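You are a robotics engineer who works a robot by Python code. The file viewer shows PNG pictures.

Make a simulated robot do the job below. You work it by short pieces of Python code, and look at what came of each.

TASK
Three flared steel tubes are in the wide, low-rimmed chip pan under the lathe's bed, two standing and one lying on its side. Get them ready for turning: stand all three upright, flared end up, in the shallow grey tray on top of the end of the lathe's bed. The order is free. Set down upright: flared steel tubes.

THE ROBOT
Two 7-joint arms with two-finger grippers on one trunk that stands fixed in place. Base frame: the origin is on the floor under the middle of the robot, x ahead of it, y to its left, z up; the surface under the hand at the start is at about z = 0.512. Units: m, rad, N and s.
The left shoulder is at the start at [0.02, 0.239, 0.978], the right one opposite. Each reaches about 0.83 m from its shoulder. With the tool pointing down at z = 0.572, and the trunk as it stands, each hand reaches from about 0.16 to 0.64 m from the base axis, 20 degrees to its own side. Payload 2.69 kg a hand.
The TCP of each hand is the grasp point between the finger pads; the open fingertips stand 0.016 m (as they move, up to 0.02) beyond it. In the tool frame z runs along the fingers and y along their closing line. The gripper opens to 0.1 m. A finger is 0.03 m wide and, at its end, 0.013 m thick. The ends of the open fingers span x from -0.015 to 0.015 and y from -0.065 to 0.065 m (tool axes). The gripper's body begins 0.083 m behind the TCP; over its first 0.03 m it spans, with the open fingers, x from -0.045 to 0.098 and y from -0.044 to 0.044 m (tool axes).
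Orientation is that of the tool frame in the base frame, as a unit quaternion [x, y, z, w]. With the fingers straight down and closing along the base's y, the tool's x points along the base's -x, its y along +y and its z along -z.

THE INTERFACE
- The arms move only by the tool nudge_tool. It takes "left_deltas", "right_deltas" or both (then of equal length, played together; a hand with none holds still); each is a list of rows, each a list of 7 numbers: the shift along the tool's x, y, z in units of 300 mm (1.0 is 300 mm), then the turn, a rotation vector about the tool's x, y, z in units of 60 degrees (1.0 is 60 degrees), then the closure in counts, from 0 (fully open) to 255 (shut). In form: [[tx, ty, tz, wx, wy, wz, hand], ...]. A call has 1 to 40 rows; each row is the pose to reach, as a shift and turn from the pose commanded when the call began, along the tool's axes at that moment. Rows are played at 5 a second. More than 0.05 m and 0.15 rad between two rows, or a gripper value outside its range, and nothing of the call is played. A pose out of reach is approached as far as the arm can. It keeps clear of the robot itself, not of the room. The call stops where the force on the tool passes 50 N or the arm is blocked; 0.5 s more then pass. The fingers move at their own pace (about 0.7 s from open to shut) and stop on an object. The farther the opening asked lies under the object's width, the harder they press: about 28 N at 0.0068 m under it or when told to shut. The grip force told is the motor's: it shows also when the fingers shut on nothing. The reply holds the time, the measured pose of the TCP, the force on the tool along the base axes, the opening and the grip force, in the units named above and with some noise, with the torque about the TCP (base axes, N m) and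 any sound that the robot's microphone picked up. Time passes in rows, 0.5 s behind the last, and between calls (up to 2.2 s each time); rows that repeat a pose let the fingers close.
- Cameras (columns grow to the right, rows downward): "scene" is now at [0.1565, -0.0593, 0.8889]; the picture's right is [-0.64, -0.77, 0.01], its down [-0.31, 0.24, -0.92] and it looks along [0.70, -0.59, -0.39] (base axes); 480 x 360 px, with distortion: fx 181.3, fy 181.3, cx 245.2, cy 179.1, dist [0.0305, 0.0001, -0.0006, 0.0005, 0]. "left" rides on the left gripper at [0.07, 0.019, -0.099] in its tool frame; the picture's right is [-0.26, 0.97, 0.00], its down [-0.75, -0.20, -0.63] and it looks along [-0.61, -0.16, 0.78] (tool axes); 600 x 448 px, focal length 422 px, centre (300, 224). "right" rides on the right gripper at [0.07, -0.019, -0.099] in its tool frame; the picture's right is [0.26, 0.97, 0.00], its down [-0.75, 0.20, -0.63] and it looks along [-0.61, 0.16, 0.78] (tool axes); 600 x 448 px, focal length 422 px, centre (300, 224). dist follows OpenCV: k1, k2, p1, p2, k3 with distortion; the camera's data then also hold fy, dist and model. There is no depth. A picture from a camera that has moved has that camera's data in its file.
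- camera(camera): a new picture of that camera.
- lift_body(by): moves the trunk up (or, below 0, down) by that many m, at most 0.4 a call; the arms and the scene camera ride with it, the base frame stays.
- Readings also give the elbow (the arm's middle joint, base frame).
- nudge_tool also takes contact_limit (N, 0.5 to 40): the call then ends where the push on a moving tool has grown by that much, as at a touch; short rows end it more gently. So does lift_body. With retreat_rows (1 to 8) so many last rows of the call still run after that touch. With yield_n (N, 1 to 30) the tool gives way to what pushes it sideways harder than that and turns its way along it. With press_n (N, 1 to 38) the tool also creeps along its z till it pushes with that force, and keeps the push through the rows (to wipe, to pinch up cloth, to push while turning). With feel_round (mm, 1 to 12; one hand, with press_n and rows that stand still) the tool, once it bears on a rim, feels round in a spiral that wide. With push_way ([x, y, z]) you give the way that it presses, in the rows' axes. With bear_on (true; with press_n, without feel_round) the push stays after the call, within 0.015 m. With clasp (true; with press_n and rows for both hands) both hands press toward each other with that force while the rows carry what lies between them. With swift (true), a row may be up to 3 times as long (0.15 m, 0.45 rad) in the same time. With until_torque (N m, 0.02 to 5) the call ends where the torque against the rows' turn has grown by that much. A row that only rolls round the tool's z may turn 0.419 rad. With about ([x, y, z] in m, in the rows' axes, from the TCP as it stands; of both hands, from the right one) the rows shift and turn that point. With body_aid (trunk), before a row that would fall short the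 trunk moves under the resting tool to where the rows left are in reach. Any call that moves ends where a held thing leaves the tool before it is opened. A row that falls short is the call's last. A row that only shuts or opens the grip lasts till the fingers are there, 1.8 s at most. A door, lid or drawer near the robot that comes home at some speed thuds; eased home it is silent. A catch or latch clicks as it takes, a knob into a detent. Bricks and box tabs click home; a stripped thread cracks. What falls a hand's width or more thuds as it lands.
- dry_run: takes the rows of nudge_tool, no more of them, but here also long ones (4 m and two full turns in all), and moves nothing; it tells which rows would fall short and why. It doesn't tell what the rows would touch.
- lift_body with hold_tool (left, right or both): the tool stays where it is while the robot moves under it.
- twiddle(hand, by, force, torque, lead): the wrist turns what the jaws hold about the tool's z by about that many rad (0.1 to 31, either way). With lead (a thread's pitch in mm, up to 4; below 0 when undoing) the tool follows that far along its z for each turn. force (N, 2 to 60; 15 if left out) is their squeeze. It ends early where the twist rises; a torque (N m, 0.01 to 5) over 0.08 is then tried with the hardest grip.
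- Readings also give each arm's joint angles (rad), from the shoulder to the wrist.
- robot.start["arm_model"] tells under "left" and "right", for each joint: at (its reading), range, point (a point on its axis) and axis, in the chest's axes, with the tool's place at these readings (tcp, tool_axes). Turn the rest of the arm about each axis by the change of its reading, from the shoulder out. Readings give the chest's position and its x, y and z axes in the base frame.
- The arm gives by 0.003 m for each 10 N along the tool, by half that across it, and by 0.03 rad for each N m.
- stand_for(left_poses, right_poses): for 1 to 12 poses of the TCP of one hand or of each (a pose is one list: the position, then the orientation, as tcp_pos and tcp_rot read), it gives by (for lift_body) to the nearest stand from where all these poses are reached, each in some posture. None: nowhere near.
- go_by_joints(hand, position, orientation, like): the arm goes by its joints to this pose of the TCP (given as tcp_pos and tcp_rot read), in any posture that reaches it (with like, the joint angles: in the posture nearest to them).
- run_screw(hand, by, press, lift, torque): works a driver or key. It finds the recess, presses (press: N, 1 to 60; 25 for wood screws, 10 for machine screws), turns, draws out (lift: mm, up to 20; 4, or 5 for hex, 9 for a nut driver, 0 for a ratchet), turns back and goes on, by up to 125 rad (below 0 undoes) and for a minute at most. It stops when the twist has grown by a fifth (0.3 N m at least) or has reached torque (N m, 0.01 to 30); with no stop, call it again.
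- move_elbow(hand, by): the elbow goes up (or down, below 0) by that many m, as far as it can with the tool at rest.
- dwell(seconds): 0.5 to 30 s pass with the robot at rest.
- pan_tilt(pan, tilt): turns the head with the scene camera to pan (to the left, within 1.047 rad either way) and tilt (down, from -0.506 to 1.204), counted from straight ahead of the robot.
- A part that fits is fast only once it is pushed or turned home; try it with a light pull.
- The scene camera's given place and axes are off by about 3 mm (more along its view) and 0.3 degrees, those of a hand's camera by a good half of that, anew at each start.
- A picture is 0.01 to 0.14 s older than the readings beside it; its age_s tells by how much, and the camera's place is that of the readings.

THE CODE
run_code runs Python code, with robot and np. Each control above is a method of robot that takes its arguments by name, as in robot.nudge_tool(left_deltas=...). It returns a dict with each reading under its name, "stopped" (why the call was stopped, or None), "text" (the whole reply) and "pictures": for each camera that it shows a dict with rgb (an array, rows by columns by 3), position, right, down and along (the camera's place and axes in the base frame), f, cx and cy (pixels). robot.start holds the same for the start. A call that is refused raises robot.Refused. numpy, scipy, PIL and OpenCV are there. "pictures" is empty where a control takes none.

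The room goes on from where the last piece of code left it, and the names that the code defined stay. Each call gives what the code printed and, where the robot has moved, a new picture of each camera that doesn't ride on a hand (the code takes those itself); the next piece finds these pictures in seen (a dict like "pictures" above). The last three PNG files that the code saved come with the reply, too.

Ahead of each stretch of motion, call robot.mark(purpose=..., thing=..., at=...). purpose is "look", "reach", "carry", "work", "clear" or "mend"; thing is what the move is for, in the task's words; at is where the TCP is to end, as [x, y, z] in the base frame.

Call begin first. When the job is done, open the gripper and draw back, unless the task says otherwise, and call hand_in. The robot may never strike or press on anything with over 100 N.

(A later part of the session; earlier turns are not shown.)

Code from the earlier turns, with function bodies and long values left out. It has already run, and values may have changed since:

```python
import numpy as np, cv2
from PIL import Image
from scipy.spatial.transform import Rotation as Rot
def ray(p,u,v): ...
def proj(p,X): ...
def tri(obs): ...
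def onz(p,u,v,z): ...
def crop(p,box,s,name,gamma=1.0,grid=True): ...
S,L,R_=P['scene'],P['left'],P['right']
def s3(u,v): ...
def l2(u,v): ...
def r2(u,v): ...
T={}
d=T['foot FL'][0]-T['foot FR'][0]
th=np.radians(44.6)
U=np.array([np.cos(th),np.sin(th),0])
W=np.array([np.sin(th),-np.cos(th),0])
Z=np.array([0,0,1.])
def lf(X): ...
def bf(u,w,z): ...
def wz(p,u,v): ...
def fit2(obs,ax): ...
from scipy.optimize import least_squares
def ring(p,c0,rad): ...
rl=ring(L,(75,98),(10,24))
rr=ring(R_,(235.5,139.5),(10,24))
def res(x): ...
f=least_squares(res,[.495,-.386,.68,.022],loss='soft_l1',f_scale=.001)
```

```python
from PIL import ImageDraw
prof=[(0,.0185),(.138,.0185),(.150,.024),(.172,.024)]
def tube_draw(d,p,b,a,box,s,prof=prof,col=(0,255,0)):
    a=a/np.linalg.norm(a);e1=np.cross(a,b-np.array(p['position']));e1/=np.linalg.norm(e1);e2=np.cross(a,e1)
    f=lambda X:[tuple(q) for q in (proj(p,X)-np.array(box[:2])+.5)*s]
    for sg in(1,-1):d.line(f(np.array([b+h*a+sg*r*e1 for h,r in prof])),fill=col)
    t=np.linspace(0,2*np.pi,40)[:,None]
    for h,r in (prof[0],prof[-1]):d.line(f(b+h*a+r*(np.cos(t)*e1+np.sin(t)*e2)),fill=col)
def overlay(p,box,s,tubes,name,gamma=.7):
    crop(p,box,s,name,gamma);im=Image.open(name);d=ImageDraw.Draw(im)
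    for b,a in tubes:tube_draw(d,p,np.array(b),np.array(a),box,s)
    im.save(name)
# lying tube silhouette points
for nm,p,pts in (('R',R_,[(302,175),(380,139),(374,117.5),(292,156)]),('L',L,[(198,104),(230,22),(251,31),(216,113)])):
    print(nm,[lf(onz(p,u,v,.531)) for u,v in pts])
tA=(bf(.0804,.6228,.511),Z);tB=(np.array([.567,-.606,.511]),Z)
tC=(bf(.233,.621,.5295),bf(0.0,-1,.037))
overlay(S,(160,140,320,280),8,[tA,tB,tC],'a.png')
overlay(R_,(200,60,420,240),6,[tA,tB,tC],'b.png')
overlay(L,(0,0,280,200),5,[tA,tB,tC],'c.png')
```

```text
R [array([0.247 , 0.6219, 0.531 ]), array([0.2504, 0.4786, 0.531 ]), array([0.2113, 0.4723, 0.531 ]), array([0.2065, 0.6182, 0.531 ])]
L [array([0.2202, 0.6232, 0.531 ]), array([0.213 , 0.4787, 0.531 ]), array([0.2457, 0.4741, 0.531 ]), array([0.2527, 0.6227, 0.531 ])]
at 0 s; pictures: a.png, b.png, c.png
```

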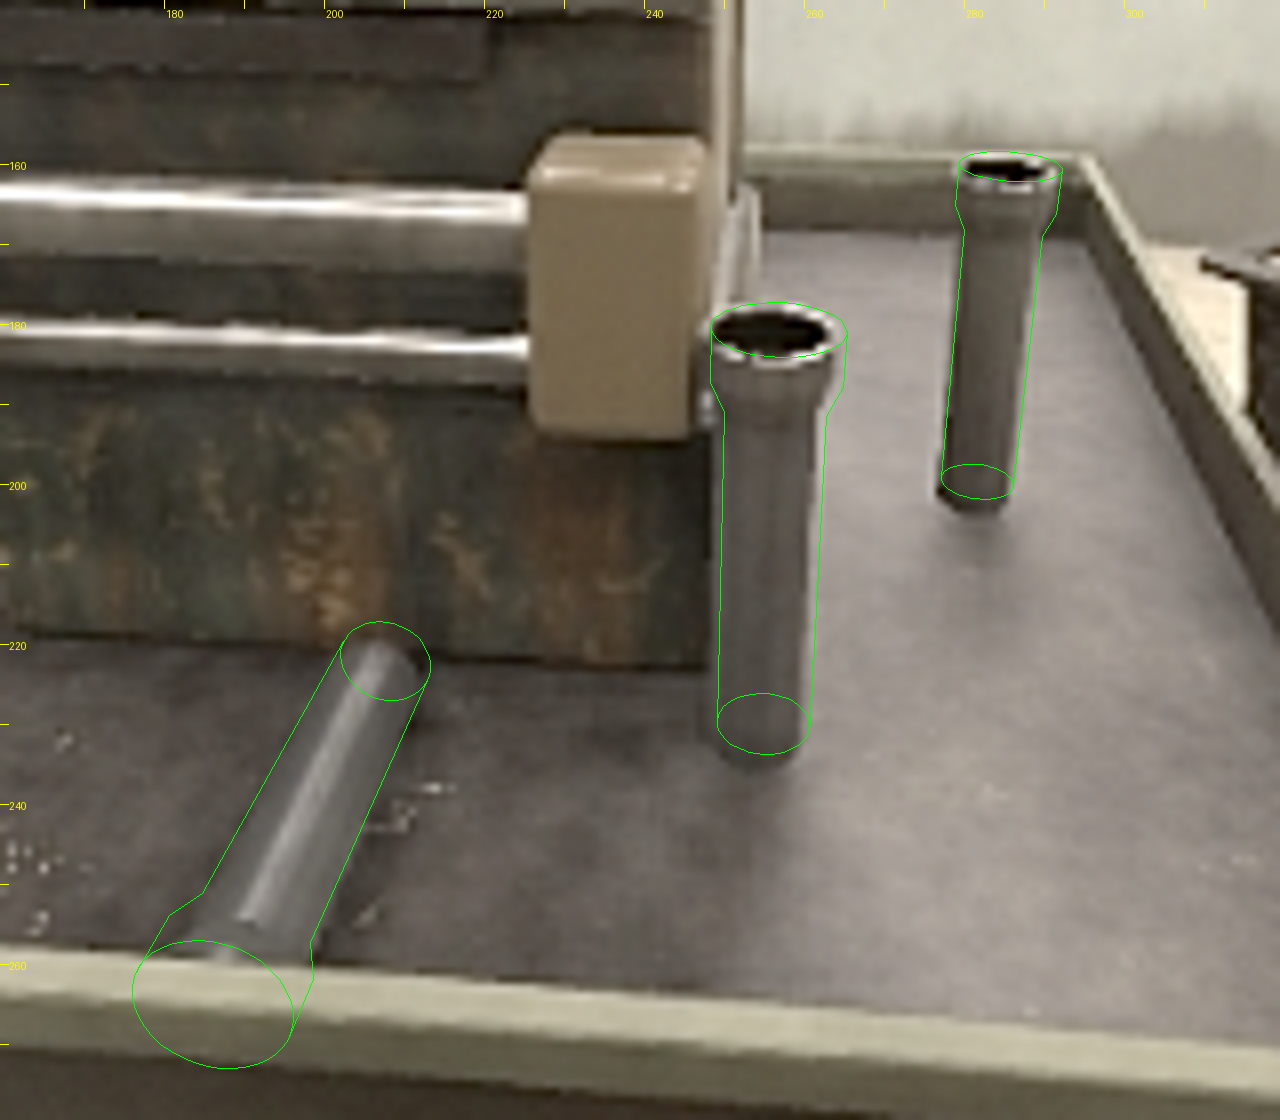

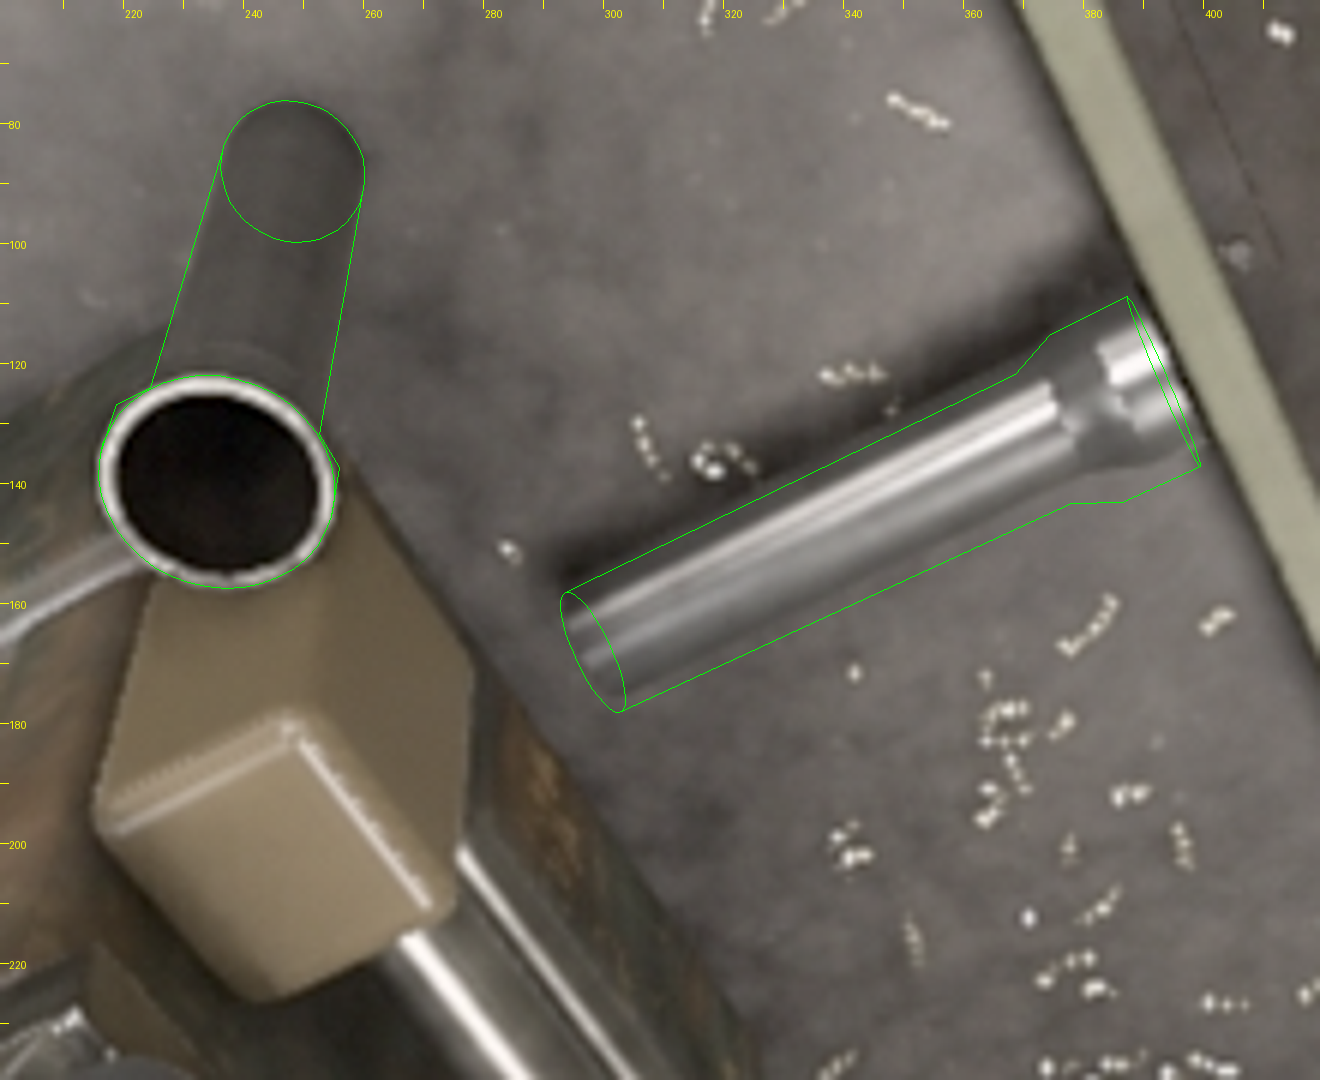

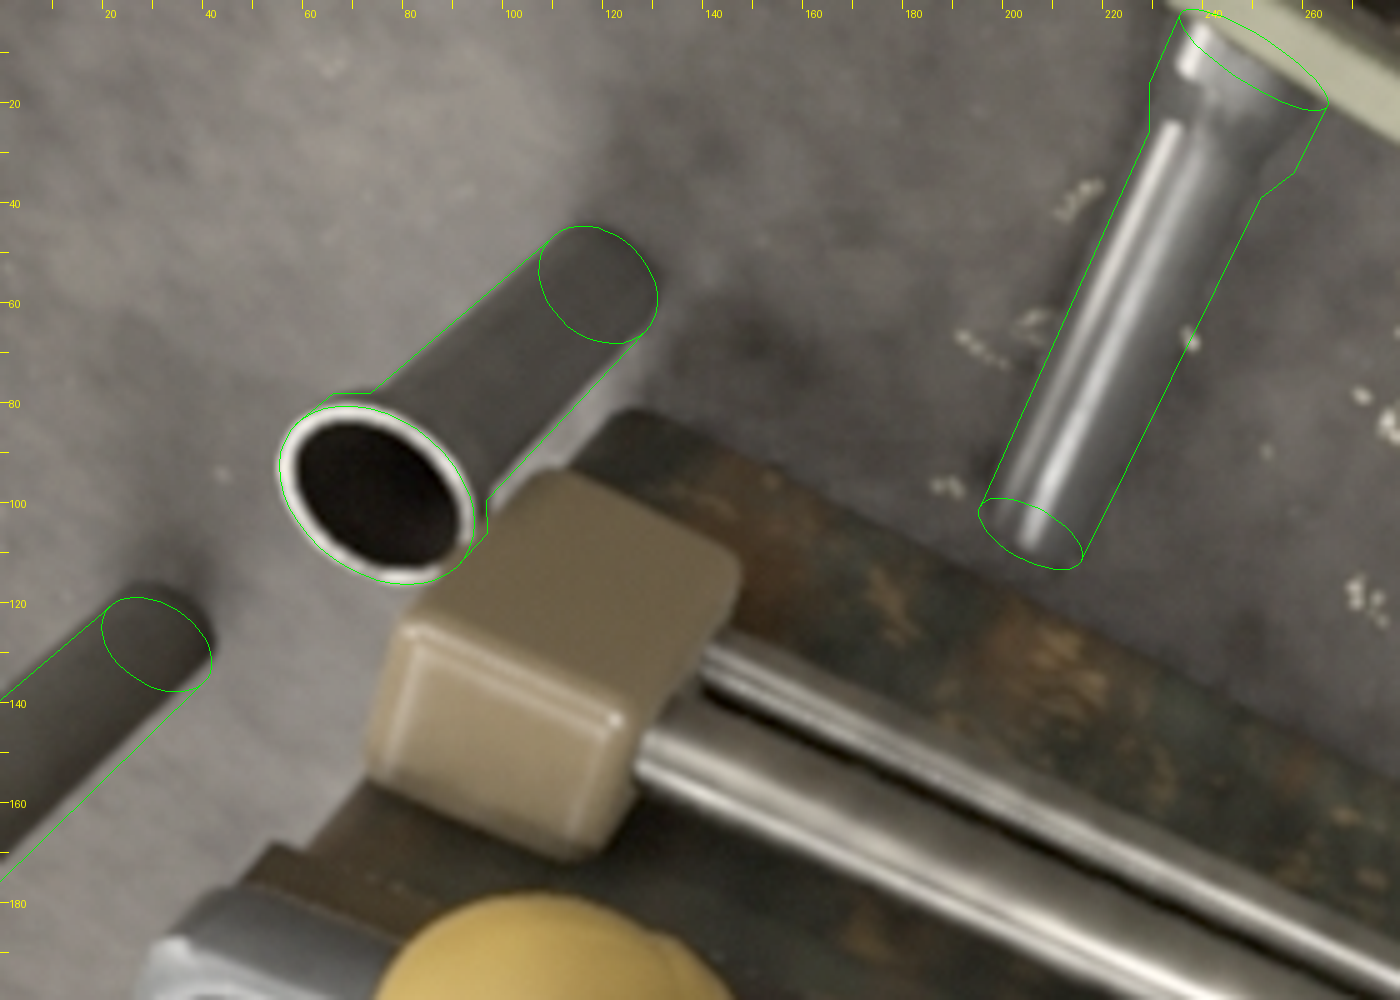

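```python
AM=robot.start['arm_model']['right']
q0=np.array(AM['at']);AX=np.array(AM['axis']);AX/=np.linalg.norm(AX,axis=1)[:,None];PT=np.array(AM['point']);RNG=np.array(AM['range'])
st=robot.start
CH=[np.array(st['chest position']),np.array(st['chest axes']).T]
def fk(q,tcp0=None):
    Rm=np.eye(3);t=np.zeros(3);pts=[];axs=[]
    for i in range(7):
        a=Rm@AX[i];p=Rm@PT[i]+t;pts.append(p);axs.append(a)
        Ri=Rot.from_rotvec(a*(q[i]-q0[i])).as_matrix()
        Rm=Ri@Rm;t=Ri@(t-p)+p
    x=Rm@(np.array(AM['tcp']) if tcp0 is None else tcp0)+t;Rt=Rm@np.array(AM['tool_axes']).T
    c,C=CH
    return C@x+c,C@Rt,np.array(pts)@C.T+c,np.array(axs)@C.T
x,Rt,pts,axs=fk(np.array(st['right_joint angles']));print(x,st['right_tcp_pos']);print(Rt);print(Rot.from_quat(st['right_tcp_rot']).as_matrix());print(pts)
def Rside(yaw,pitch):
    y,p=np.radians([yaw,pitch]);h=np.array([np.cos(y),np.sin(y),0])
    z=h*np.cos(p)-Z*np.sin(p);x=h*np.sin(p)+Z*np.cos(p)
    return np.stack([x,np.cross(z,x),z],1)
def Rlie(tilt,sg=1):
    t=np.radians(tilt);z=-Z*np.cos(t)+W*np.sin(t);x=sg*(-W*np.cos(t)-Z*np.sin(t))
    return np.stack([x,np.cross(z,x),z],1)
def pose(p,Rm):return list(map(float,p))+list(map(float,Rot.from_matrix(Rm).as_quat()))
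def ik(p,Rm,q,n=100):
    q=q.copy()
    for _ in range(n):
        x,Rt,pts,axs=fk(q);e=np.r_[p-x,Rot.from_matrix(Rm@Rt.T).as_rotvec()*.3]
        if np.linalg.norm(e)<1e-4:break
        J=np.vstack([np.cross(axs,x-pts).T,axs.T*.3])
        free=np.ones(7)
        for k in range(3):
            Jf=J*free;dq=Jf.T@np.linalg.solve(Jf@Jf.T+1e-4*np.eye(6),e)
            bad=((q+dq>RNG[:,1])&(dq>0))|((q+dq<RNG[:,0])&(dq<0))
            if not (bad&(free>0)).any():break
            free[bad]=0
        dq*=min(1,.3/max(1e-9,np.abs(dq).max()));q=np.clip(q+dq,RNG[:,0],RNG[:,1])
    return q,np.linalg.norm(e)
print(RNG)
for nm,p,Rm in [('C0',bf(.229,.52,.53),Rlie(0)),('C10',bf(.229,.52,.53),Rlie(10)),('Cflip',bf(.229,.52,.53),Rlie(25,-1)),
   ('A',bf(.08,.623,.62),Rside(12,25)),('B',np.array([.566,-.604,.62]),Rside(-33,25)),('pC',bf(.33,.75,.93),Rside(0,0)),('pC2',bf(.33,.75,.93),Rside(20,-10))]:
    r=robot.stand_for(right_poses=[pose(p,Rm)]);print(nm,r['text'])
```

```text
[ 0.2929 -0.3578  1.057 ] [0.3105, -0.3581, 1.0512]
[[-1.      0.0001  0.0076]
 [ 0.0002  1.      0.0025]
 [-0.0076  0.0025 -1.    ]]
[[-1.     0.    -0.008]
 [ 0.     1.     0.   ]
 [ 0.008  0.    -1.   ]]
[[ 0.021  -0.1699  0.9785]
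 [ 0.0211 -0.239   0.9785]
 [ 0.0337 -0.2041  1.0679]
 [ 0.0853 -0.1424  1.2808]
 [ 0.1585 -0.2089  1.2934]
 [ 0.2914 -0.3583  1.262 ]
 [ 0.2918 -0.3581  1.207 ]]
[[-1.1519  2.9671]
 [-0.4014  2.5656]
 [-2.5656  2.5656]
 [ 0.0349  2.5133]
 [-2.8623  2.8623]
 [-2.0071  2.0071]
 [-3.002   3.002 ]]
C0 by: -0.2
C10 by: -0.2
Cflip by: -0.1
A by: 0.0
B by: -0.1
pC by: 0.0
pC2 by: -0.1
at 0 s; pictures: scene
```

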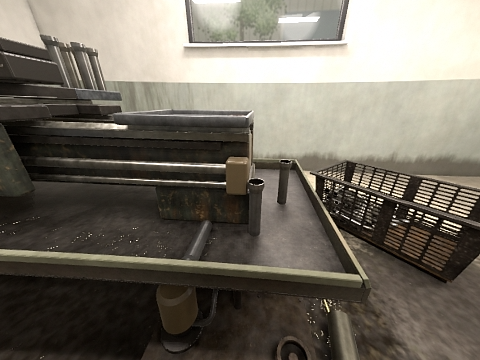

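```python
from scipy.spatial.transform import Slerp, RotationSpline
from scipy.interpolate import CubicSpline, PchipInterpolator
cmd=[np.array(st['right_tcp_pos']),Rot.from_quat([0,1,0,-0.002]).as_matrix()]
def path(wps,start=None,vs=.035,vr=.11,ease=True,n=None):
    """wps: list of (p,R); smooth path through them, eased in and out"""
    start=cmd if start is None else start
    ps=np.array([start[0]]+[w[0] for w in wps]);Rs=Rot.from_matrix(np.array([start[1]]+[w[1] for w in wps]))
    seg=np.maximum(np.linalg.norm(np.diff(ps,axis=0),axis=1)/vs,(Rs[:-1].inv()*Rs[1:]).magnitude()/vr)+1e-3
    s=np.r_[0,np.cumsum(seg)]
    fp=PchipInterpolator(s,ps);sl=Slerp(s,Rs)
    ss=np.linspace(0,s[-1],600);pp=fp(ss);RR=sl(ss)
    d=np.maximum(np.linalg.norm(np.diff(pp,axis=0),axis=1)/vs,(RR[:-1].inv()*RR[1:]).magnitude()/vr)+1e-9
    c=np.r_[0,np.cumsum(d)];Ltot=c[-1]
    N=n or int(np.ceil(Ltot+(3 if ease else 0)))
    v=np.minimum(1,np.minimum(np.arange(N)+.7,N-np.arange(N)-.5)/3.) if ease else np.ones(N)
    k=np.clip(np.interp(np.cumsum(v)/v.sum()*Ltot,c,ss),0,s[-1])
    return [(fp(t),sl(t).as_matrix()) for t in k]
def rows(ps,g,start=None):
    start=cmd if start is None else start
    g=np.broadcast_to(g,len(ps));out=[]
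    for (p,Rm),gi in zip(ps,g):
        out.append([*map(float,start[1].T@(p-start[0])/.3),*map(float,Rot.from_matrix(start[1].T@Rm).as_rotvec()/np.radians(60)),float(round(gi))])
    return out
for tilt,sg in((0,1),(10,1),(25,-1)):
    Rg=Rlie(tilt,sg);pg=bf(.229,.52,.53)
    ps=path([(pg-.15*Rg[:,2],Rg),(pg,Rg)])
    r=robot.dry_run(right_deltas=rows(ps,0));print(tilt,sg,len(ps),r['text'],'\n')
print(r.keys())
```

```text
0 1 21 every row is in reach 

10 1 21 every row is in reach 

25 -1 29 right hand would fall short: row 2, 3, 4, 5, 6, 7, 8, 9, 10, 11, 12, 13, 14, 15, 16, 17, 18, 19, 20, 21, 22, 23, 24 (row 2: the arm would meet the robot's body; short by 0.007 m and 0.035 rad; another posture of the arm reaches the last pose; with body_aid the robot looks for a place from which the rows are in reach) 

dict_keys(['stopped', 'text', 'right hand would fall short', 'pictures'])
at 0 s; pictures: scene
```

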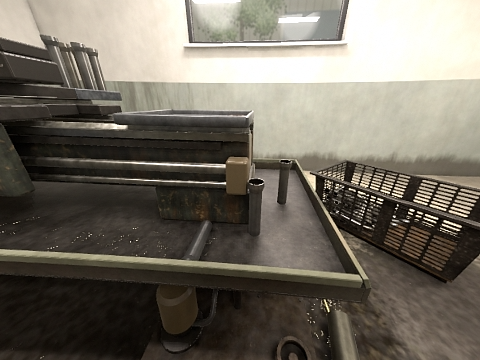

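```python
C1=CH[1].copy();c1=CH[0].copy()
CH=[C1@c1,C1@C1]   # lean twice fits the measured tool
print(fk(np.array(st['right_joint angles']))[0])
def sim(ps,q,every=3,show=True):
    for i,(p,Rm) in enumerate(ps):
        q,e=ik(p,Rm,q)
        if show and (i%every==0 or i==len(ps)-1):
            pts=fk(q)[2];print(i,np.round(lf(p),2),'q',np.round(q,2),'el',np.round(lf(pts[3]),2),'wr',np.round(lf(pts[5]),2),'' if e<1e-3 else 'ERR %.3f'%e)
    return q
Rg=Rlie(8);pg=bf(.229,.52,.53)
q=np.array(st['right_joint angles'])
p1=path([(pg-.15*Rg[:,2],Rg),(pg,Rg)]);q=sim(p1,q)
Rp=Rside(15,-8+2)
p2=path([(bf(.229,.52,.60),Rg),(bf(.229,.46,.70),Rg),(bf(.28,.53,.98),Rp),(bf(.33,.75,.98),Rp),(bf(.33,.75,.93),Rp)],start=p1[-1]);print();q=sim(p2,q)
def coarse(ps,n=40):
    idx=np.unique(np.round(np.linspace(0,len(ps)-1,min(n,len(ps)))).astype(int));return [ps[i] for i in idx]
r=robot.dry_run(right_deltas=rows(coarse(p1,12)+coarse(p2,28),0));print(r['text'])
```

```text
[ 0.3111 -0.3578  1.0518]
0 [-0.02  0.47  1.05] q [ 2.97 -0.38 -0.8   1.9   0.41 -1.41 -0.85] el [-0.01  0.18  1.28] wr [-0.02  0.48  1.25] ERR 0.005
3 [0.04 0.47 1.  ] q [ 2.94 -0.39 -0.57  1.96  0.48 -1.23 -0.56] el [-0.    0.18  1.27] wr [0.04 0.47 1.2 ] 
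6 [0.11 0.48 0.92] q [ 2.81 -0.39 -0.37  1.94  0.56 -1.01 -0.25] el [0.03 0.21 1.25] wr [0.11 0.47 1.13] 
9 [0.17 0.48 0.84] q [ 2.6  -0.4  -0.25  1.86  0.6  -0.79  0.04] el [0.07 0.24 1.22] wr [0.17 0.47 1.04] 
12 [0.21 0.49 0.75] q [ 2.34 -0.4  -0.21  1.73  0.61 -0.61  0.32] el [0.11 0.28 1.16] wr [0.21 0.47 0.95] 
15 [0.23 0.5  0.65] q [ 2.05 -0.39 -0.24  1.56  0.62 -0.47  0.5 ] el [0.14 0.31 1.09] wr [0.23 0.47 0.85] 
18 [0.23 0.52 0.55] q [ 1.76 -0.34 -0.3   1.34  0.61 -0.4   0.52] el [0.15 0.34 1.  ] wr [0.23 0.49 0.76] 
20 [0.23 0.52 0.53] q [ 1.69 -0.32 -0.31  1.28  0.61 -0.39  0.53] el [0.15 0.35 0.98] wr [0.23 0.49 0.73] 

0 [0.23 0.52 0.54] q [ 1.71 -0.33 -0.31  1.3   0.61 -0.39  0.52] el [0.15 0.35 0.99] wr [0.23 0.49 0.74] 
3 [0.23 0.51 0.62] q [ 1.96 -0.36 -0.26  1.5   0.61 -0.44  0.49] el [0.14 0.33 1.06] wr [0.23 0.49 0.82] 
6 [0.23 0.46 0.7 ] q [ 2.27 -0.4  -0.09  1.75  0.49 -0.45  0.64] el [0.12 0.28 1.14] wr [0.23 0.43 0.91] 
9 [0.23 0.46 0.76] q [ 2.43 -0.15  0.01  1.87  0.59 -0.41  0.59] el [0.06 0.33 1.2 ] wr [0.18 0.46 0.96] 
12 [0.23 0.46 0.81] q [ 2.55  0.1   0.08  1.96  0.69 -0.36  0.57] el [-0.01  0.36  1.22] wr [0.14 0.47 0.99] 
15 [0.24 0.47 0.86] q [ 2.63  0.35  0.15  2.03  0.8  -0.27  0.55] el [-0.09  0.4   1.23] wr [0.1  0.48 1.02] 
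18 [0.24 0.48 0.9 ] q [ 2.64  0.66  0.31  2.1   0.9  -0.08  0.51] el [-0.17  0.44  1.19] wr [0.08 0.48 1.02] 
21 [0.25 0.49 0.93] q [2.38 1.04 0.75 2.16 0.81 0.24 0.56] el [-0.23  0.49  1.09] wr [0.06 0.47 1.02] 
24 [0.26 0.5  0.96] q [1.94 1.15 1.24 2.21 0.38 0.46 1.  ] el [-0.23  0.5   1.02] wr [0.06 0.46 1.  ] 
27 [0.27 0.52 0.98] q [1.66 1.11 1.49 2.22 0.   0.7  1.43] el [-0.21  0.51  0.99] wr [0.08 0.44 0.98] 
30 [0.29 0.55 0.98] q [ 1.52  1.01  1.59  2.12 -0.21  0.85  1.69] el [-0.18  0.52  0.97] wr [0.11 0.45 0.96] 
33 [0.31 0.65 0.98] q [ 1.51  0.96  1.62  1.74 -0.27  0.53  1.77] el [-0.17  0.52  0.96] wr [0.13 0.55 0.96] 
36 [0.33 0.75 0.98] q [ 1.44  0.8   1.77  1.24 -0.45  0.17  1.88] el [-0.12  0.52  0.95] wr [0.15 0.65 0.96] 
39 [0.33 0.75 0.93] q [ 1.22  0.76  2.    1.21 -0.64  0.13  1.89] el [-0.11  0.51  0.9 ] wr [0.15 0.65 0.91] 
every row is in reach
at 0 s; pictures: scene
```

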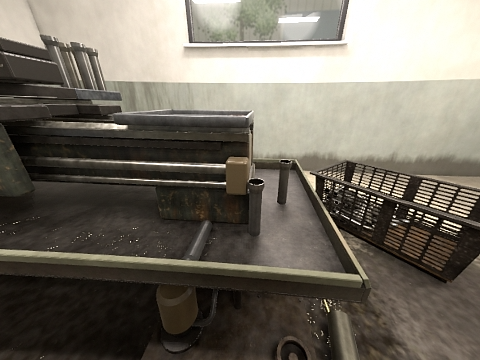

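```python
print('stain',[np.round(lf(onz(R_,u,v,.828)),3) for u,v in((187,303),(205,293),(255,316),(225,329),(195,320))])
print('ring',lf(onz(R_,108,354,.833)),lf(onz(R_,86,341,.833)),lf(onz(R_,80,355,.833)),lf(onz(L,30,330,.833)),lf(onz(L,44,332,.833)))
print('floor edge',lf(onz(L,50,201,.828)),lf(onz(L,305,301,.828)),lf(onz(L,220,398,.828)),lf(onz(L,14,338,.828)))
Rg=Rlie(8);pg=bf(.229,.52,.53)
Rmid=Slerp([0,1],Rot.from_matrix([cmd[1],Rg]))(.6).as_matrix()
ppre=pg-.13*Rg[:,2]
p1=path([(bf(.09,.47,.82),Rmid),(ppre,Rg)])
q=sim(p1,np.array(st['right_joint angles']),2)
print(robot.dry_run(right_deltas=rows(p1,0))['text'])
# what would the hand camera see at the pre-grasp
def handcam(p,Rm):
    return dict(position=p+Rm@np.array([.07,-.019,-.099]),right=Rm@np.array([.26,.97,0]),down=Rm@np.array([-.75,.2,-.63]),along=Rm@np.array([-.61,.16,.78]),f=421.9,cx=300,cy=224)
print(proj(handcam(ppre,Rg),np.array([bf(.229,.62,.53),bf(.229,.447,.53)])))
```

```text
stain [array([0.169, 0.733, 0.828]), array([0.166, 0.705, 0.828]), array([0.227, 0.678, 0.828]), array([0.229, 0.723, 0.828]), array([0.198, 0.744, 0.828])]
ring [0.1913 0.8772 0.833 ] [0.158  0.8805 0.833 ] [0.175  0.9095 0.833 ] [0.1403 0.9175 0.833 ] [0.1585 0.9122 0.833 ]
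floor edge [0.1208 0.6668 0.828 ] [0.4531 0.6665 0.828 ] [0.4566 0.9615 0.828 ] [0.1217 0.9585 0.828 ]
0 [-0.03  0.47  1.04] q [ 2.97 -0.38 -0.8   1.91  0.4  -1.4  -0.86] el [-0.01  0.18  1.28] wr [-0.03  0.48  1.25] ERR 0.005
2 [-0.01  0.47  1.  ] q [ 2.97 -0.38 -0.69  2.03  0.44 -1.23 -0.73] el [-0.01  0.18  1.27] wr [-0.01  0.47  1.2 ] ERR 0.005
4 [0.02 0.47 0.94] q [ 2.91 -0.4  -0.57  2.15  0.55 -1.02 -0.59] el [0.01 0.19 1.27] wr [0.02 0.46 1.14] 
6 [0.05 0.47 0.88] q [ 2.8  -0.4  -0.45  2.18  0.68 -0.83 -0.45] el [0.03 0.21 1.25] wr [0.05 0.46 1.08] 
8 [0.09 0.47 0.82] q [ 2.65 -0.4  -0.35  2.16  0.8  -0.67 -0.32] el [0.06 0.23 1.23] wr [0.09 0.45 1.03] 
10 [0.13 0.48 0.77] q [ 2.49 -0.4  -0.28  2.06  0.87 -0.56 -0.17] el [0.09 0.26 1.2 ] wr [0.13 0.46 0.97] 
12 [0.17 0.49 0.72] q [ 2.31 -0.4  -0.24  1.89  0.83 -0.49  0.07] el [0.12 0.28 1.15] wr [0.17 0.46 0.92] 
14 [0.21 0.5  0.67] q [ 2.14 -0.4  -0.24  1.68  0.7  -0.47  0.36] el [0.14 0.3  1.11] wr [0.21 0.47 0.88] 
16 [0.23 0.5  0.66] q [ 2.08 -0.4  -0.24  1.59  0.64 -0.48  0.47] el [0.14 0.31 1.09] wr [0.23 0.47 0.86] 
every row is in reach
[[ 263.5832  191.9348]
 [ 346.5755 -108.417 ]]
at 0 s; pictures: scene
```

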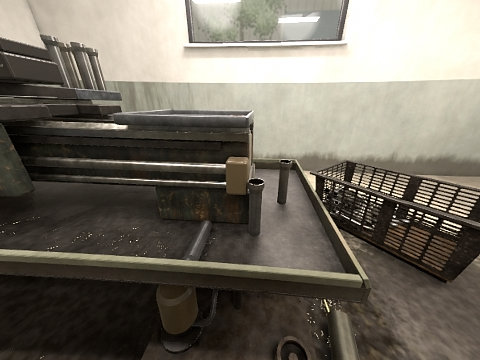

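```python
log=[]
def go(ps,g,**kw):
    global cmd
    r=robot.nudge_tool(right_deltas=rows(ps,g),**kw)
    if r['stopped'] is None: cmd=[ps[-1][0].copy(),ps[-1][1].copy()]
    else: cmd=[np.array(r['right_tcp_pos']),Rot.from_quat(r['right_tcp_rot']).as_matrix()]
    log.append(r)
    Rm=Rot.from_quat(r['right_tcp_rot']).as_matrix()
    print('stopped',r['stopped'],'| t',r['clock'],'tcp(lathe)',lf(r['right_tcp_pos']),'err',np.array(r['right_tcp_pos'])-ps[-1][0],'rot err',Rot.from_matrix(Rm@ps[-1][1].T).as_rotvec())
    print('F',r['right_force'],'T',r['right_ft_torque'],'w',r['right_gripper_width'],'grip',r['right_finger_force'],'q',r['right_joint angles'],'elbow',lf(r['right_elbow']),'chest',r['chest position'])
    for ln in r['text'].split('\n'):
        if not ln.startswith(('left_','right_','clock','trunk','chest','head')):print('>',ln)
    return r
def cam(c):return robot.camera(camera=c)['pictures'][c]
robot.mark(purpose='reach',thing='lying flared steel tube',at=list(map(float,pg)))
r=go(p1,np.linspace(0,64,len(p1)))
Rc=cam('right');Sc=cam('scene')
tC=(bf(.229,.621,.528),bf(0.0,-1,.037))
overlay(Rc,(0,0,600,448),2,[tC,tA],'b.png')
```

```text
stopped None | t 4.8 tcp(lathe) [0.2279 0.4988 0.6603] err [-0.003   0.0014  0.0016] rot err [0.0007 0.0027 0.0041]
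F [-0.2, 0.8, -0.7] T [0.01, 0.0, 0.04] w 0.0749 grip 0.1 q [2.101, -0.297, -0.117, 1.597, 0.319, -0.424, 0.712] elbow [0.1104 0.317  1.1064] chest [0.0166, -0.0005, 0.9778]
> right joints allow a turn about the tool's z of: [0.175, -4.712]
at 5 s; pictures: scene, b.png
```

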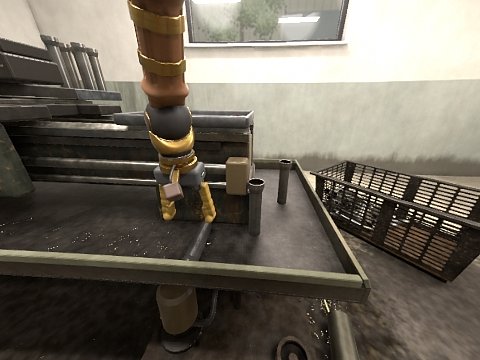

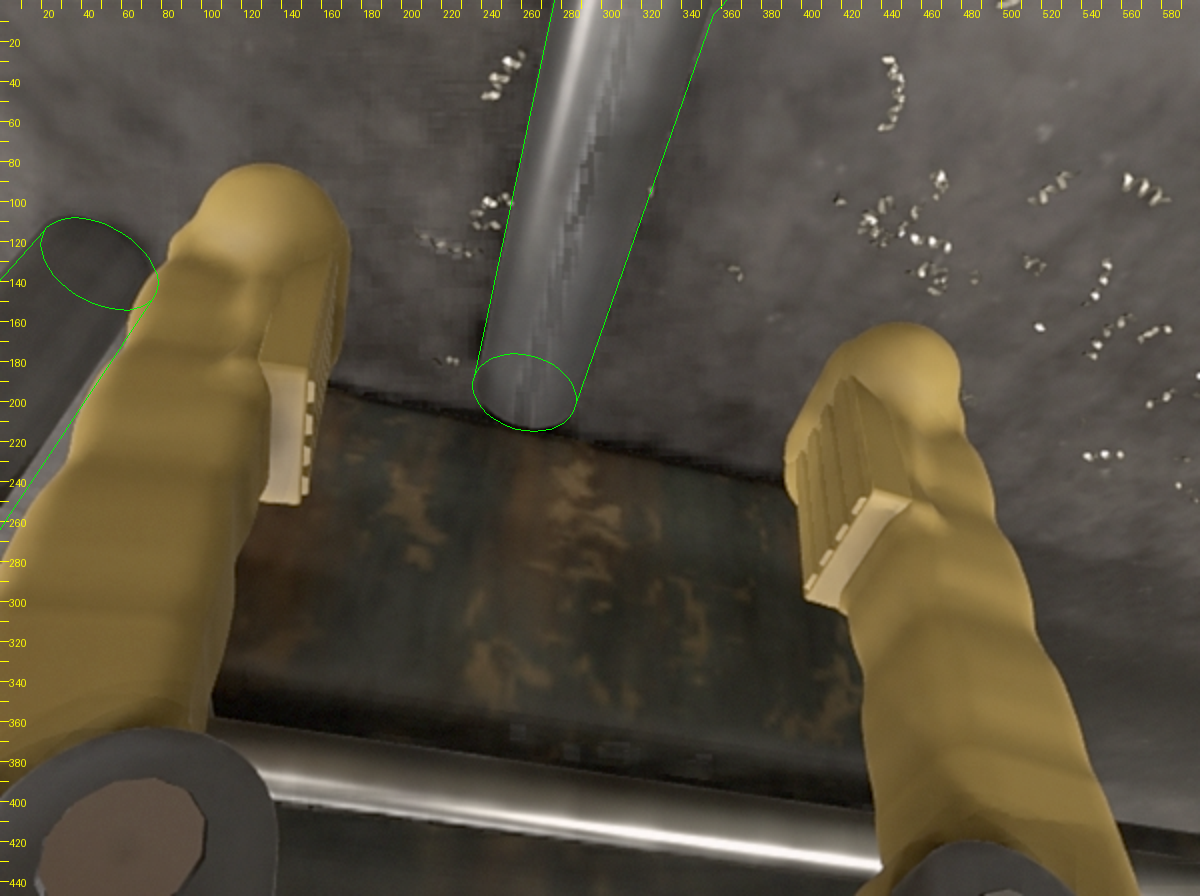

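```python
for a,b in (((284,151),(222,180)),((342,171.5),(321,94.5)),((370.5,212),(520,163)),((305.5,131),(211,116)),((336.5,122),(244,47)),((364,172.5),(441,30))):
    X,e=tri([(R_,*a),(Rc,*b)]);print(lf(X),e)
print(lf(tri([(L,189,97),(Rc,222,180)])[0]), lf(tri([(L,237.5,67.5),(Rc,321,94.5)])[0]))
crop(Rc,(180,0,400,240),5,'a.png',.5)
pg=bf(.2295,.52,.535)
Rp=Rside(12,-6)
pC=bf(.365,.755,.828+.101)
p2=path([(pg,Rg)]);
p3=path([(bf(.2295,.524,.60),Rg),(bf(.21,.47,.68),Rg),(bf(.19,.56,.975),Rp),(pC+.035*Z,Rp)],start=(pg,Rg))
print(len(p3));sim(p2+p3,np.array(r['right_joint angles']))
print(robot.dry_run(right_deltas=rows(coarse(p2,3)+coarse(p3,37),0))['text'])
```

```text
[0.1995 0.6299 0.5127] [0.0007, 0.0007]
[0.2546 0.5437 0.5411] [0.0172, 0.0172]
[0.3953 0.5556 0.51  ] [0.0003, 0.0003]
[0.1859 0.5801 0.5107] [0.0014, 0.0014]
[0.1984 0.5294 0.5092] [0.0005, 0.0005]
[0.3369 0.5258 0.4431] [0.0174, 0.0174]
[0.2007 0.627  0.5152] [0.2506 0.543  0.5102]
39
0 [0.23 0.5  0.65] q [ 2.08 -0.29 -0.12  1.58  0.32 -0.42  0.71] el [0.13 0.33 1.1 ] wr [0.23 0.47 0.85] 
3 [0.23 0.51 0.58] q [ 1.86 -0.27 -0.16  1.42  0.32 -0.36  0.72] el [0.14 0.36 1.04] wr [0.23 0.49 0.78] 
6 [0.23 0.52 0.54] q [ 1.72 -0.25 -0.19  1.29  0.31 -0.36  0.73] el [0.14 0.36 0.99] wr [0.23 0.49 0.74] 
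9 [0.23 0.52 0.59] q [ 1.89 -0.25 -0.17  1.42  0.31 -0.39  0.71] el [0.13 0.36 1.04] wr [0.23 0.5  0.8 ] 
12 [0.21 0.47 0.67] q [ 2.21 -0.32 -0.07  1.76  0.34 -0.35  0.71] el [0.12 0.31 1.13] wr [0.21 0.44 0.88] 
15 [0.21 0.47 0.73] q [ 2.38 -0.05  0.03  1.9   0.41 -0.31  0.67] el [0.05 0.36 1.19] wr [0.17 0.46 0.93] 
18 [0.21 0.48 0.79] q [ 2.52  0.22  0.09  1.99  0.48 -0.27  0.65] el [-0.04  0.39  1.21] wr [0.12 0.48 0.97] 
21 [0.2  0.49 0.84] q [ 2.63  0.49  0.12  2.07  0.55 -0.21  0.65] el [-0.12  0.42  1.21] wr [0.07 0.5  1.  ] 
24 [0.2  0.5  0.88] q [ 2.73  0.76  0.16  2.14  0.62 -0.11  0.65] el [-0.2   0.44  1.18] wr [0.03 0.5  1.01] 
27 [0.19 0.51 0.92] q [2.74 1.07 0.29 2.2  0.65 0.07 0.66] el [-0.27  0.46  1.12] wr [0.01 0.5  1.01] 
30 [0.19 0.53 0.95] q [2.41 1.35 0.73 2.27 0.45 0.3  0.88] el [-0.3   0.47  1.03] wr [-0.01  0.48  1.  ] 
33 [0.19 0.55 0.97] q [ 2.04  1.38  1.08  2.31 -0.07  0.52  1.49] el [-0.3   0.48  1.  ] wr [-0.    0.47  0.98] 
36 [0.19 0.57 0.97] q [ 1.87  1.29  1.16  2.31 -0.32  0.83  1.88] el [-0.27  0.49  1.  ] wr [0.02 0.46 0.95] 
39 [0.26 0.64 0.97] q [ 1.81  1.07  1.21  1.91 -0.39  0.67  2.03] el [-0.2   0.51  1.01] wr [0.09 0.53 0.95] 
42 [0.33 0.72 0.97] q [ 1.69  0.83  1.3   1.42 -0.54  0.46  2.23] el [-0.12  0.52  1.  ] wr [0.16 0.61 0.95] 
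45 [0.37 0.76 0.96] q [ 1.59  0.67  1.44  1.1  -0.75  0.3   2.38] el [-0.07  0.51  0.98] wr [0.19 0.65 0.94] 
every row is in reach
at 5 s; pictures: scene, a.png
```

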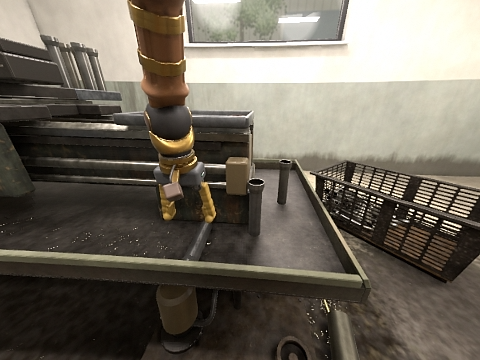

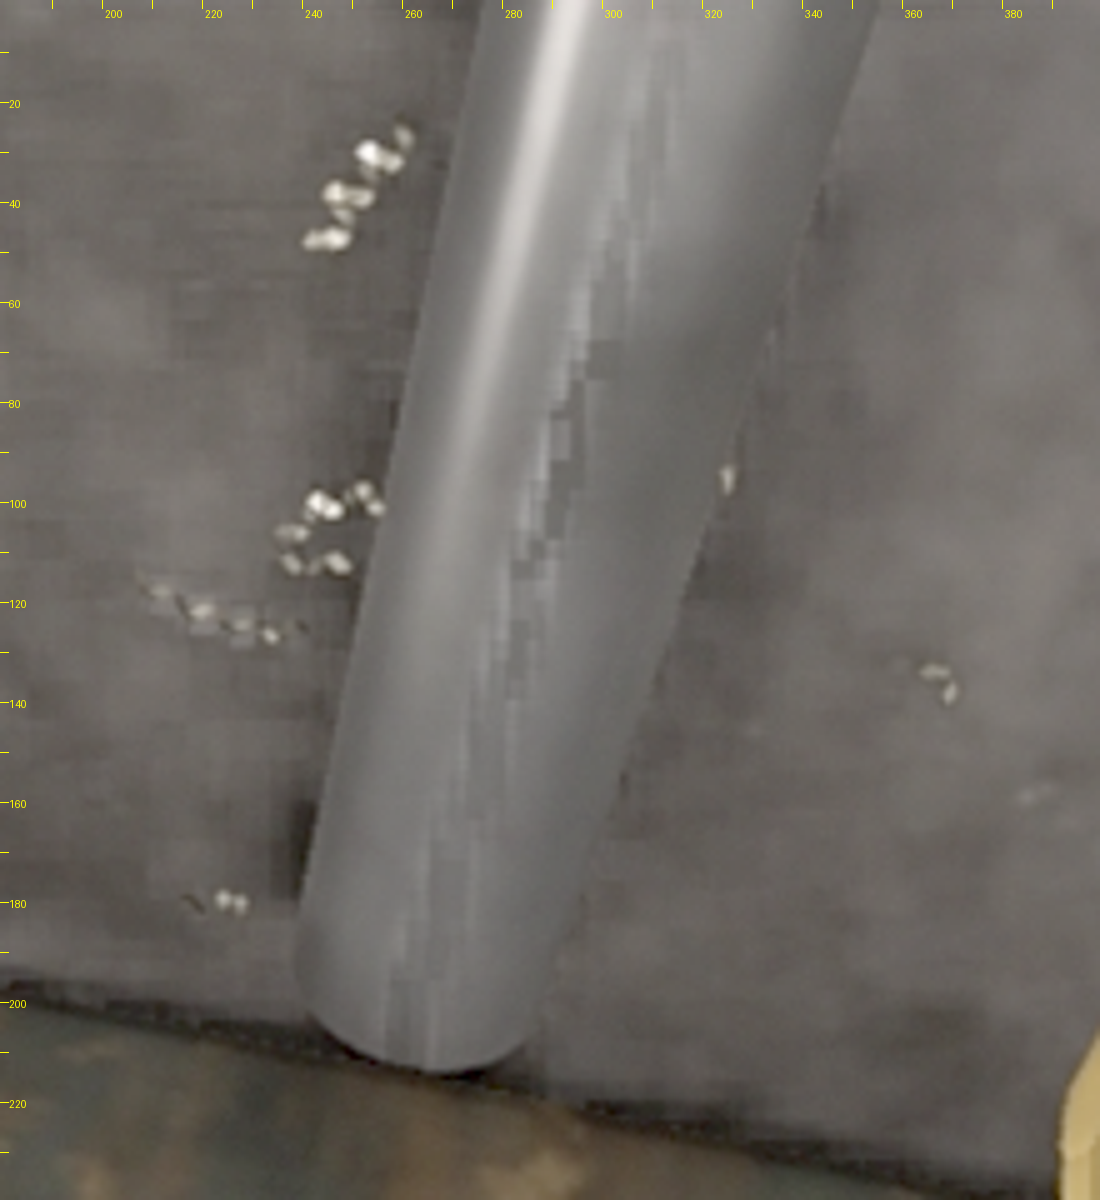

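```python
cmd[0]=np.array(log[-1]['right_tcp_pos'])
cmd[1]=Rot.from_rotvec([0,.002,.003]).as_matrix()@cmd[1]
pg=bf(.2295,.52,.535)
p2=path([(pg,Rg)],vs=.025)
r=go(p2+[p2[-1]]*2,[64]*(len(p2)+1)+[255])
Rc=cam('right');Sc=cam('scene')
overlay(Rc,(0,0,600,448),2,[tC],'b.png')
overlay(Sc,(120,140,280,280),7,[tC],'a.png')
```

```text
stopped None | t 8.0 tcp(lathe) [0.2299 0.518  0.5328] err [-0.0011  0.0017 -0.0022] rot err [-0.0027  0.004  -0.0025]
F [0.3, 0.2, 0.5] T [0.01, 0.02, 0.02] w 0.0306 grip 27.2 q [1.714, -0.253, -0.201, 1.276, 0.307, -0.368, 0.745] elbow [0.1232 0.3519 0.9943] chest [0.0168, -0.0005, 0.9778]
> right joints allow a turn about the tool's z of: [1.047, -4.712]
at 8 s; pictures: scene, b.png, a.png
```

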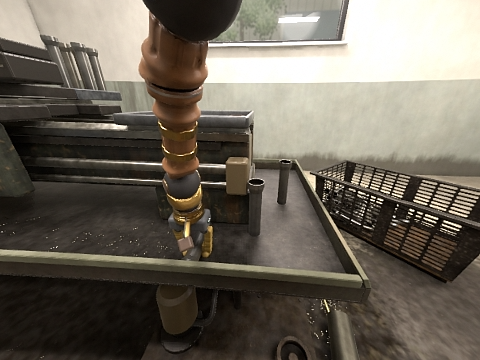

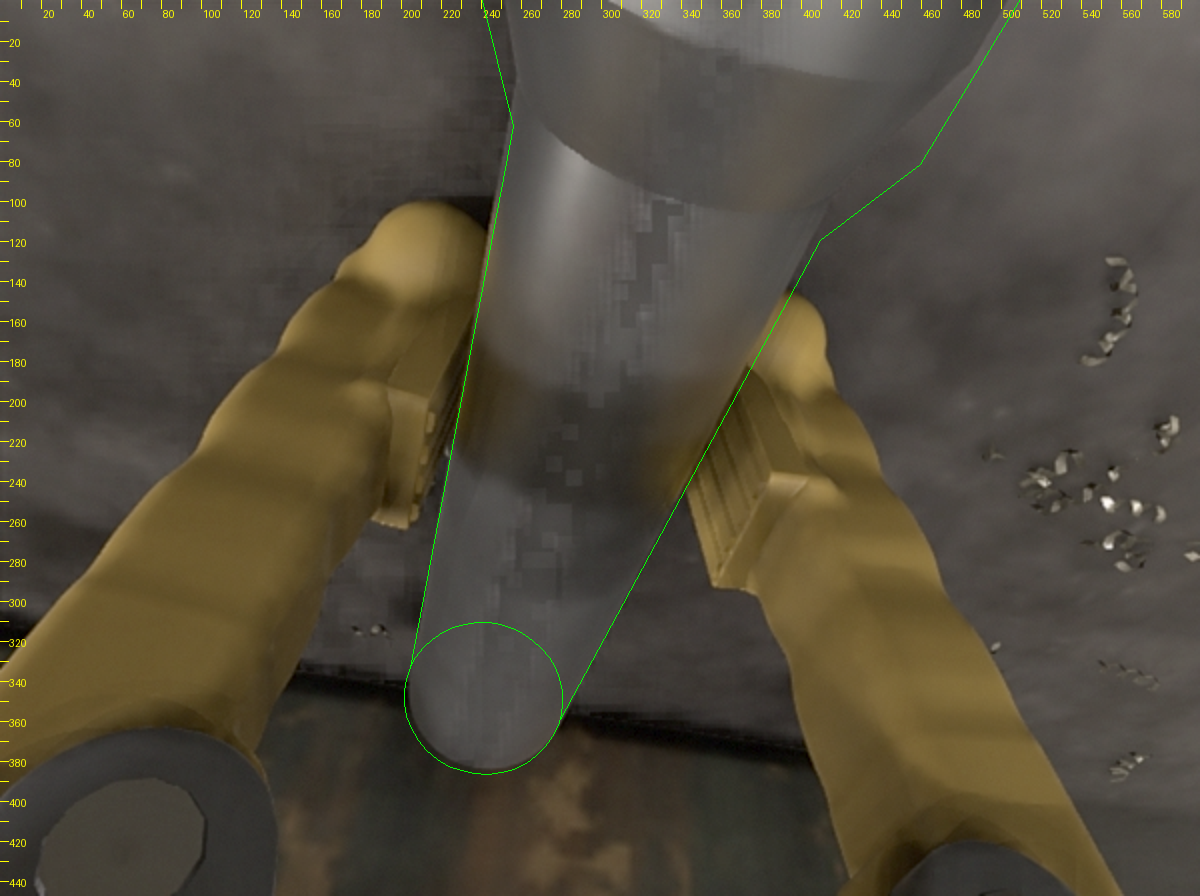

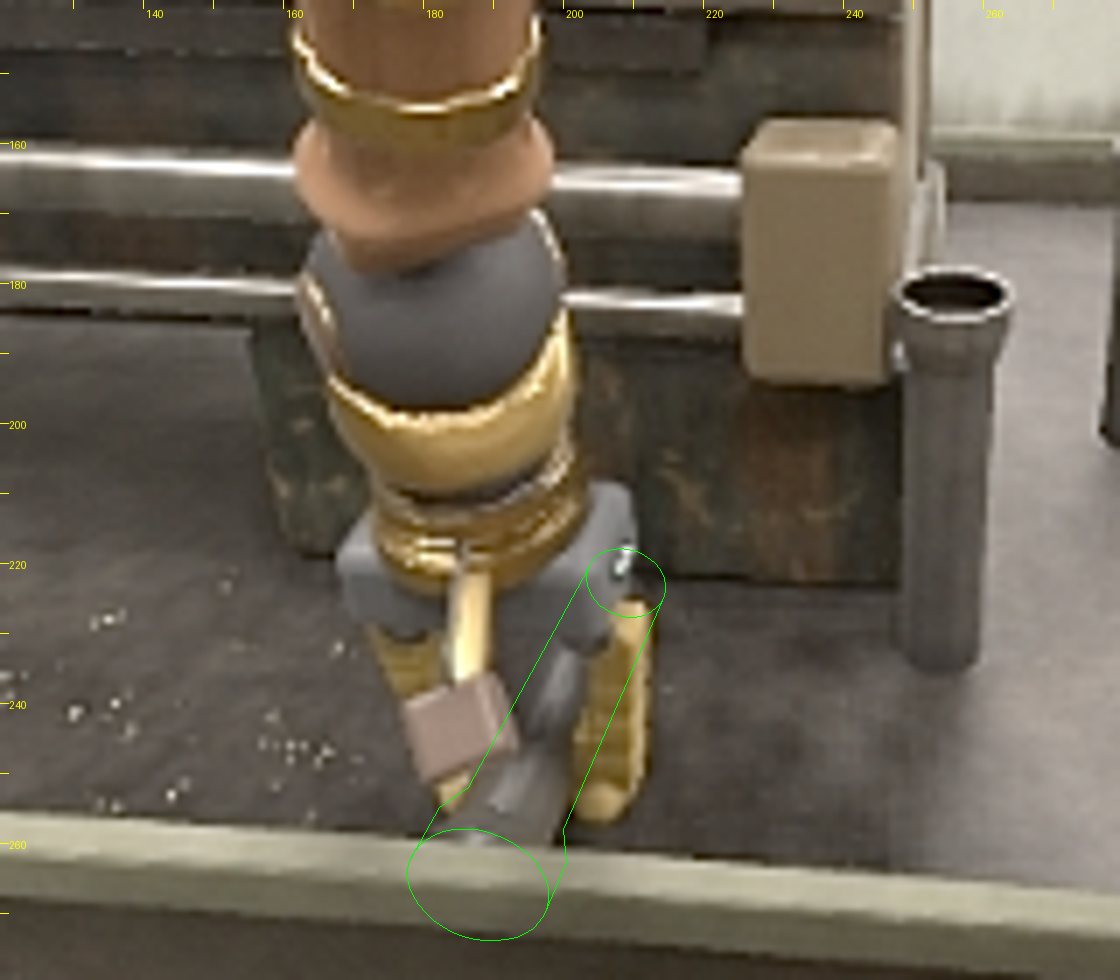

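```python
prof[:]=[(0,.0175),(.142,.0175),(.156,.0235),(.172,.0235)]
pm=np.array(r['right_tcp_pos']);Rm_=Rot.from_quat(r['right_tcp_rot']).as_matrix()
bC=Rm_.T@(bf(.2295,.620,.5285)-pm);aC=Rm_.T@bf(0,-1,.038);aC/=np.linalg.norm(aC);print(bC,aC)
boxes={'bed':((.10,.613,.64),(1.2,1.0,.855)),'foot':((.10,.66,.5),(.43,1.0,.65)),'rimF':((-.16,.42,.48),(1.2,.443,.565)),'rimR':((-.16,.42,.48),(-.135,1.3,.565)),'floor':((-.16,.42,.4),(1.2,1.3,.511)),'carriage':((.62,.45,.55),(1.2,1.1,1.15))}
def dbox(P_,b):
    Q=np.stack([P_@U,P_@W,P_[:,2]],1);lo,hi=map(np.array,b)
    d=np.maximum(lo-Q,Q-hi);return np.where((d>0).any(1),np.linalg.norm(np.maximum(d,0),axis=1),d.max(1)).min()
def boxpts(lo,hi,n=5):
    return np.array(np.meshgrid(*[np.linspace(a,b,n) for a,b in zip(lo,hi)])).reshape(3,-1).T
def handpts(op=.075):
    h=op/2
    return np.vstack([boxpts((-.015,h,-.083),(.015,h+.016,.018)),boxpts((-.015,-h-.016,-.083),(.015,-h,.018)),boxpts((-.045,-.05,-.125),(.045,.05,-.083)),boxpts((.04,-.045,-.125),(.098,.01,-.083)),boxpts((-.045,-.045,-.25),(.045,.045,-.125))])
def tubepts(b,a):
    e1=np.cross(a,[0,1,0.]);e1/=np.linalg.norm(e1);e2=np.cross(a,e1);t=np.linspace(0,2*np.pi,16,endpoint=False)[:,None]
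    return np.vstack([b+h*a+rr*(np.cos(t)*e1+np.sin(t)*e2) for h,rr in prof+[(.05,.0175),(.1,.0175)]])
lefth=handpts(.1)@Rot.from_quat(st['left_tcp_rot']).as_matrix().T+np.array(st['left_tcp_pos'])
from scipy.spatial import cKDTree
def check(ps,pts,others={},every=1):
    for i,(p,Rm) in enumerate(ps):
        if i%every and i!=len(ps)-1:continue
        Q=pts@Rm.T+p;d={k:dbox(Q,b) for k,b in boxes.items()}
        d['left']=cKDTree(lefth).query(Q)[0].min()
        for k,(c,z0,z1) in others.items():
            dr=np.hypot(Q[:,0]-c[0],Q[:,1]-c[1])-.0235;dz=np.maximum(z0-Q[:,2],Q[:,2]-z1);d[k]=np.hypot(np.maximum(dr,0),np.maximum(dz,0)).min()
        print(i,np.round(lf(p),3),{k:round(float(v),3) for k,v in d.items() if v<.07})
def upright(Rm,a):
    v=Rm@a;ax=np.cross(v,Z);s=np.linalg.norm(ax)
    return Rot.from_rotvec(ax/max(s,1e-9)*np.arctan2(s,v@Z)).as_matrix()@Rm
cmd[0]=pm.copy()
Rp=upright(Rside(10,10),aC);spotC=bf(.365,.765,.828)
pC=spotC-Rp@bC;print(lf(pC))
p3=path([(bf(.23,.523,.592),Rg),(bf(.215,.475,.65),Rg),(bf(.21,.555,.975),Rp),(bf(.33,.725,.978),Rp),(pC+.022*Z,Rp)],vs=.038,vr=.12)
print(len(p3));check(p3,np.vstack([handpts(.035),tubepts(bC,aC)]),{'A':(tA[0],.5,.684)})
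print(robot.dry_run(right_deltas=rows(coarse(p3,40),255))['text'])
```

```text
[-0.1004 -0.0001  0.0184] [ 0.9844 -0.0026 -0.1758]
[0.3644 0.7651 0.9301]
35
0 [0.23  0.52  0.541] {'bed': 0.061, 'foot': 0.038, 'rimF': 0.006, 'floor': 0.008}
1 [0.23  0.522 0.562] {'bed': 0.058, 'foot': 0.035, 'rimF': 0.008, 'floor': 0.029}
2 [0.23  0.523 0.595] {'bed': 0.032, 'foot': 0.035, 'rimF': 0.013, 'floor': 0.062}
3 [0.223 0.5   0.623] {'bed': 0.011, 'foot': 0.057, 'rimF': 0.036}
4 [0.215 0.475 0.648] {'bed': 0.035, 'rimF': 0.061}
5 [0.215 0.475 0.67 ] {'bed': 0.035}
6 [0.215 0.476 0.692] {'bed': 0.034}
7 [0.214 0.477 0.714] {'bed': 0.033}
8 [0.214 0.478 0.735] {'bed': 0.033}
9 [0.213 0.48  0.756] {'bed': 0.034}
10 [0.213 0.482 0.777] {'bed': 0.034}
11 [0.212 0.484 0.798] {'bed': 0.035}
12 [0.212 0.487 0.818] {'bed': 0.036}
13 [0.211 0.491 0.837] {'bed': 0.038}
14 [0.21  0.494 0.856] {'bed': 0.039}
15 [0.21  0.498 0.873] {'bed': 0.041}
16 [0.209 0.502 0.89 ] {'bed': 0.042}
17 [0.209 0.507 0.905] {'bed': 0.044}
18 [0.208 0.512 0.919] {'bed': 0.045}
19 [0.208 0.517 0.932] {'bed': 0.046, 'left': 0.069}
20 [0.208 0.522 0.944] {'bed': 0.047, 'left': 0.064}
21 [0.208 0.528 0.954] {'bed': 0.047, 'left': 0.062}
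22 [0.208 0.534 0.962] {'bed': 0.047, 'left': 0.064}
23 [0.208 0.54  0.968] {'bed': 0.047, 'left': 0.069}
24 [0.209 0.547 0.972] {'bed': 0.047}
25 [0.21  0.553 0.975] {'bed': 0.045}
26 [0.224 0.58  0.976] {'bed': 0.025}
27 [0.244 0.611 0.977] {'bed': 0.02}
28 [0.266 0.641 0.977] {'bed': 0.02}
29 [0.288 0.67  0.978] {'bed': 0.021}
30 [0.31  0.7   0.978] {'bed': 0.021}
31 [0.333 0.728 0.978] {'bed': 0.021}
32 [0.351 0.75  0.966] {'bed': 0.009}
33 [0.361 0.761 0.955] {'bed': -0.002}
34 [0.364 0.765 0.952] {'bed': -0.005}
every row is in reach
at 8 s; pictures: scene
```

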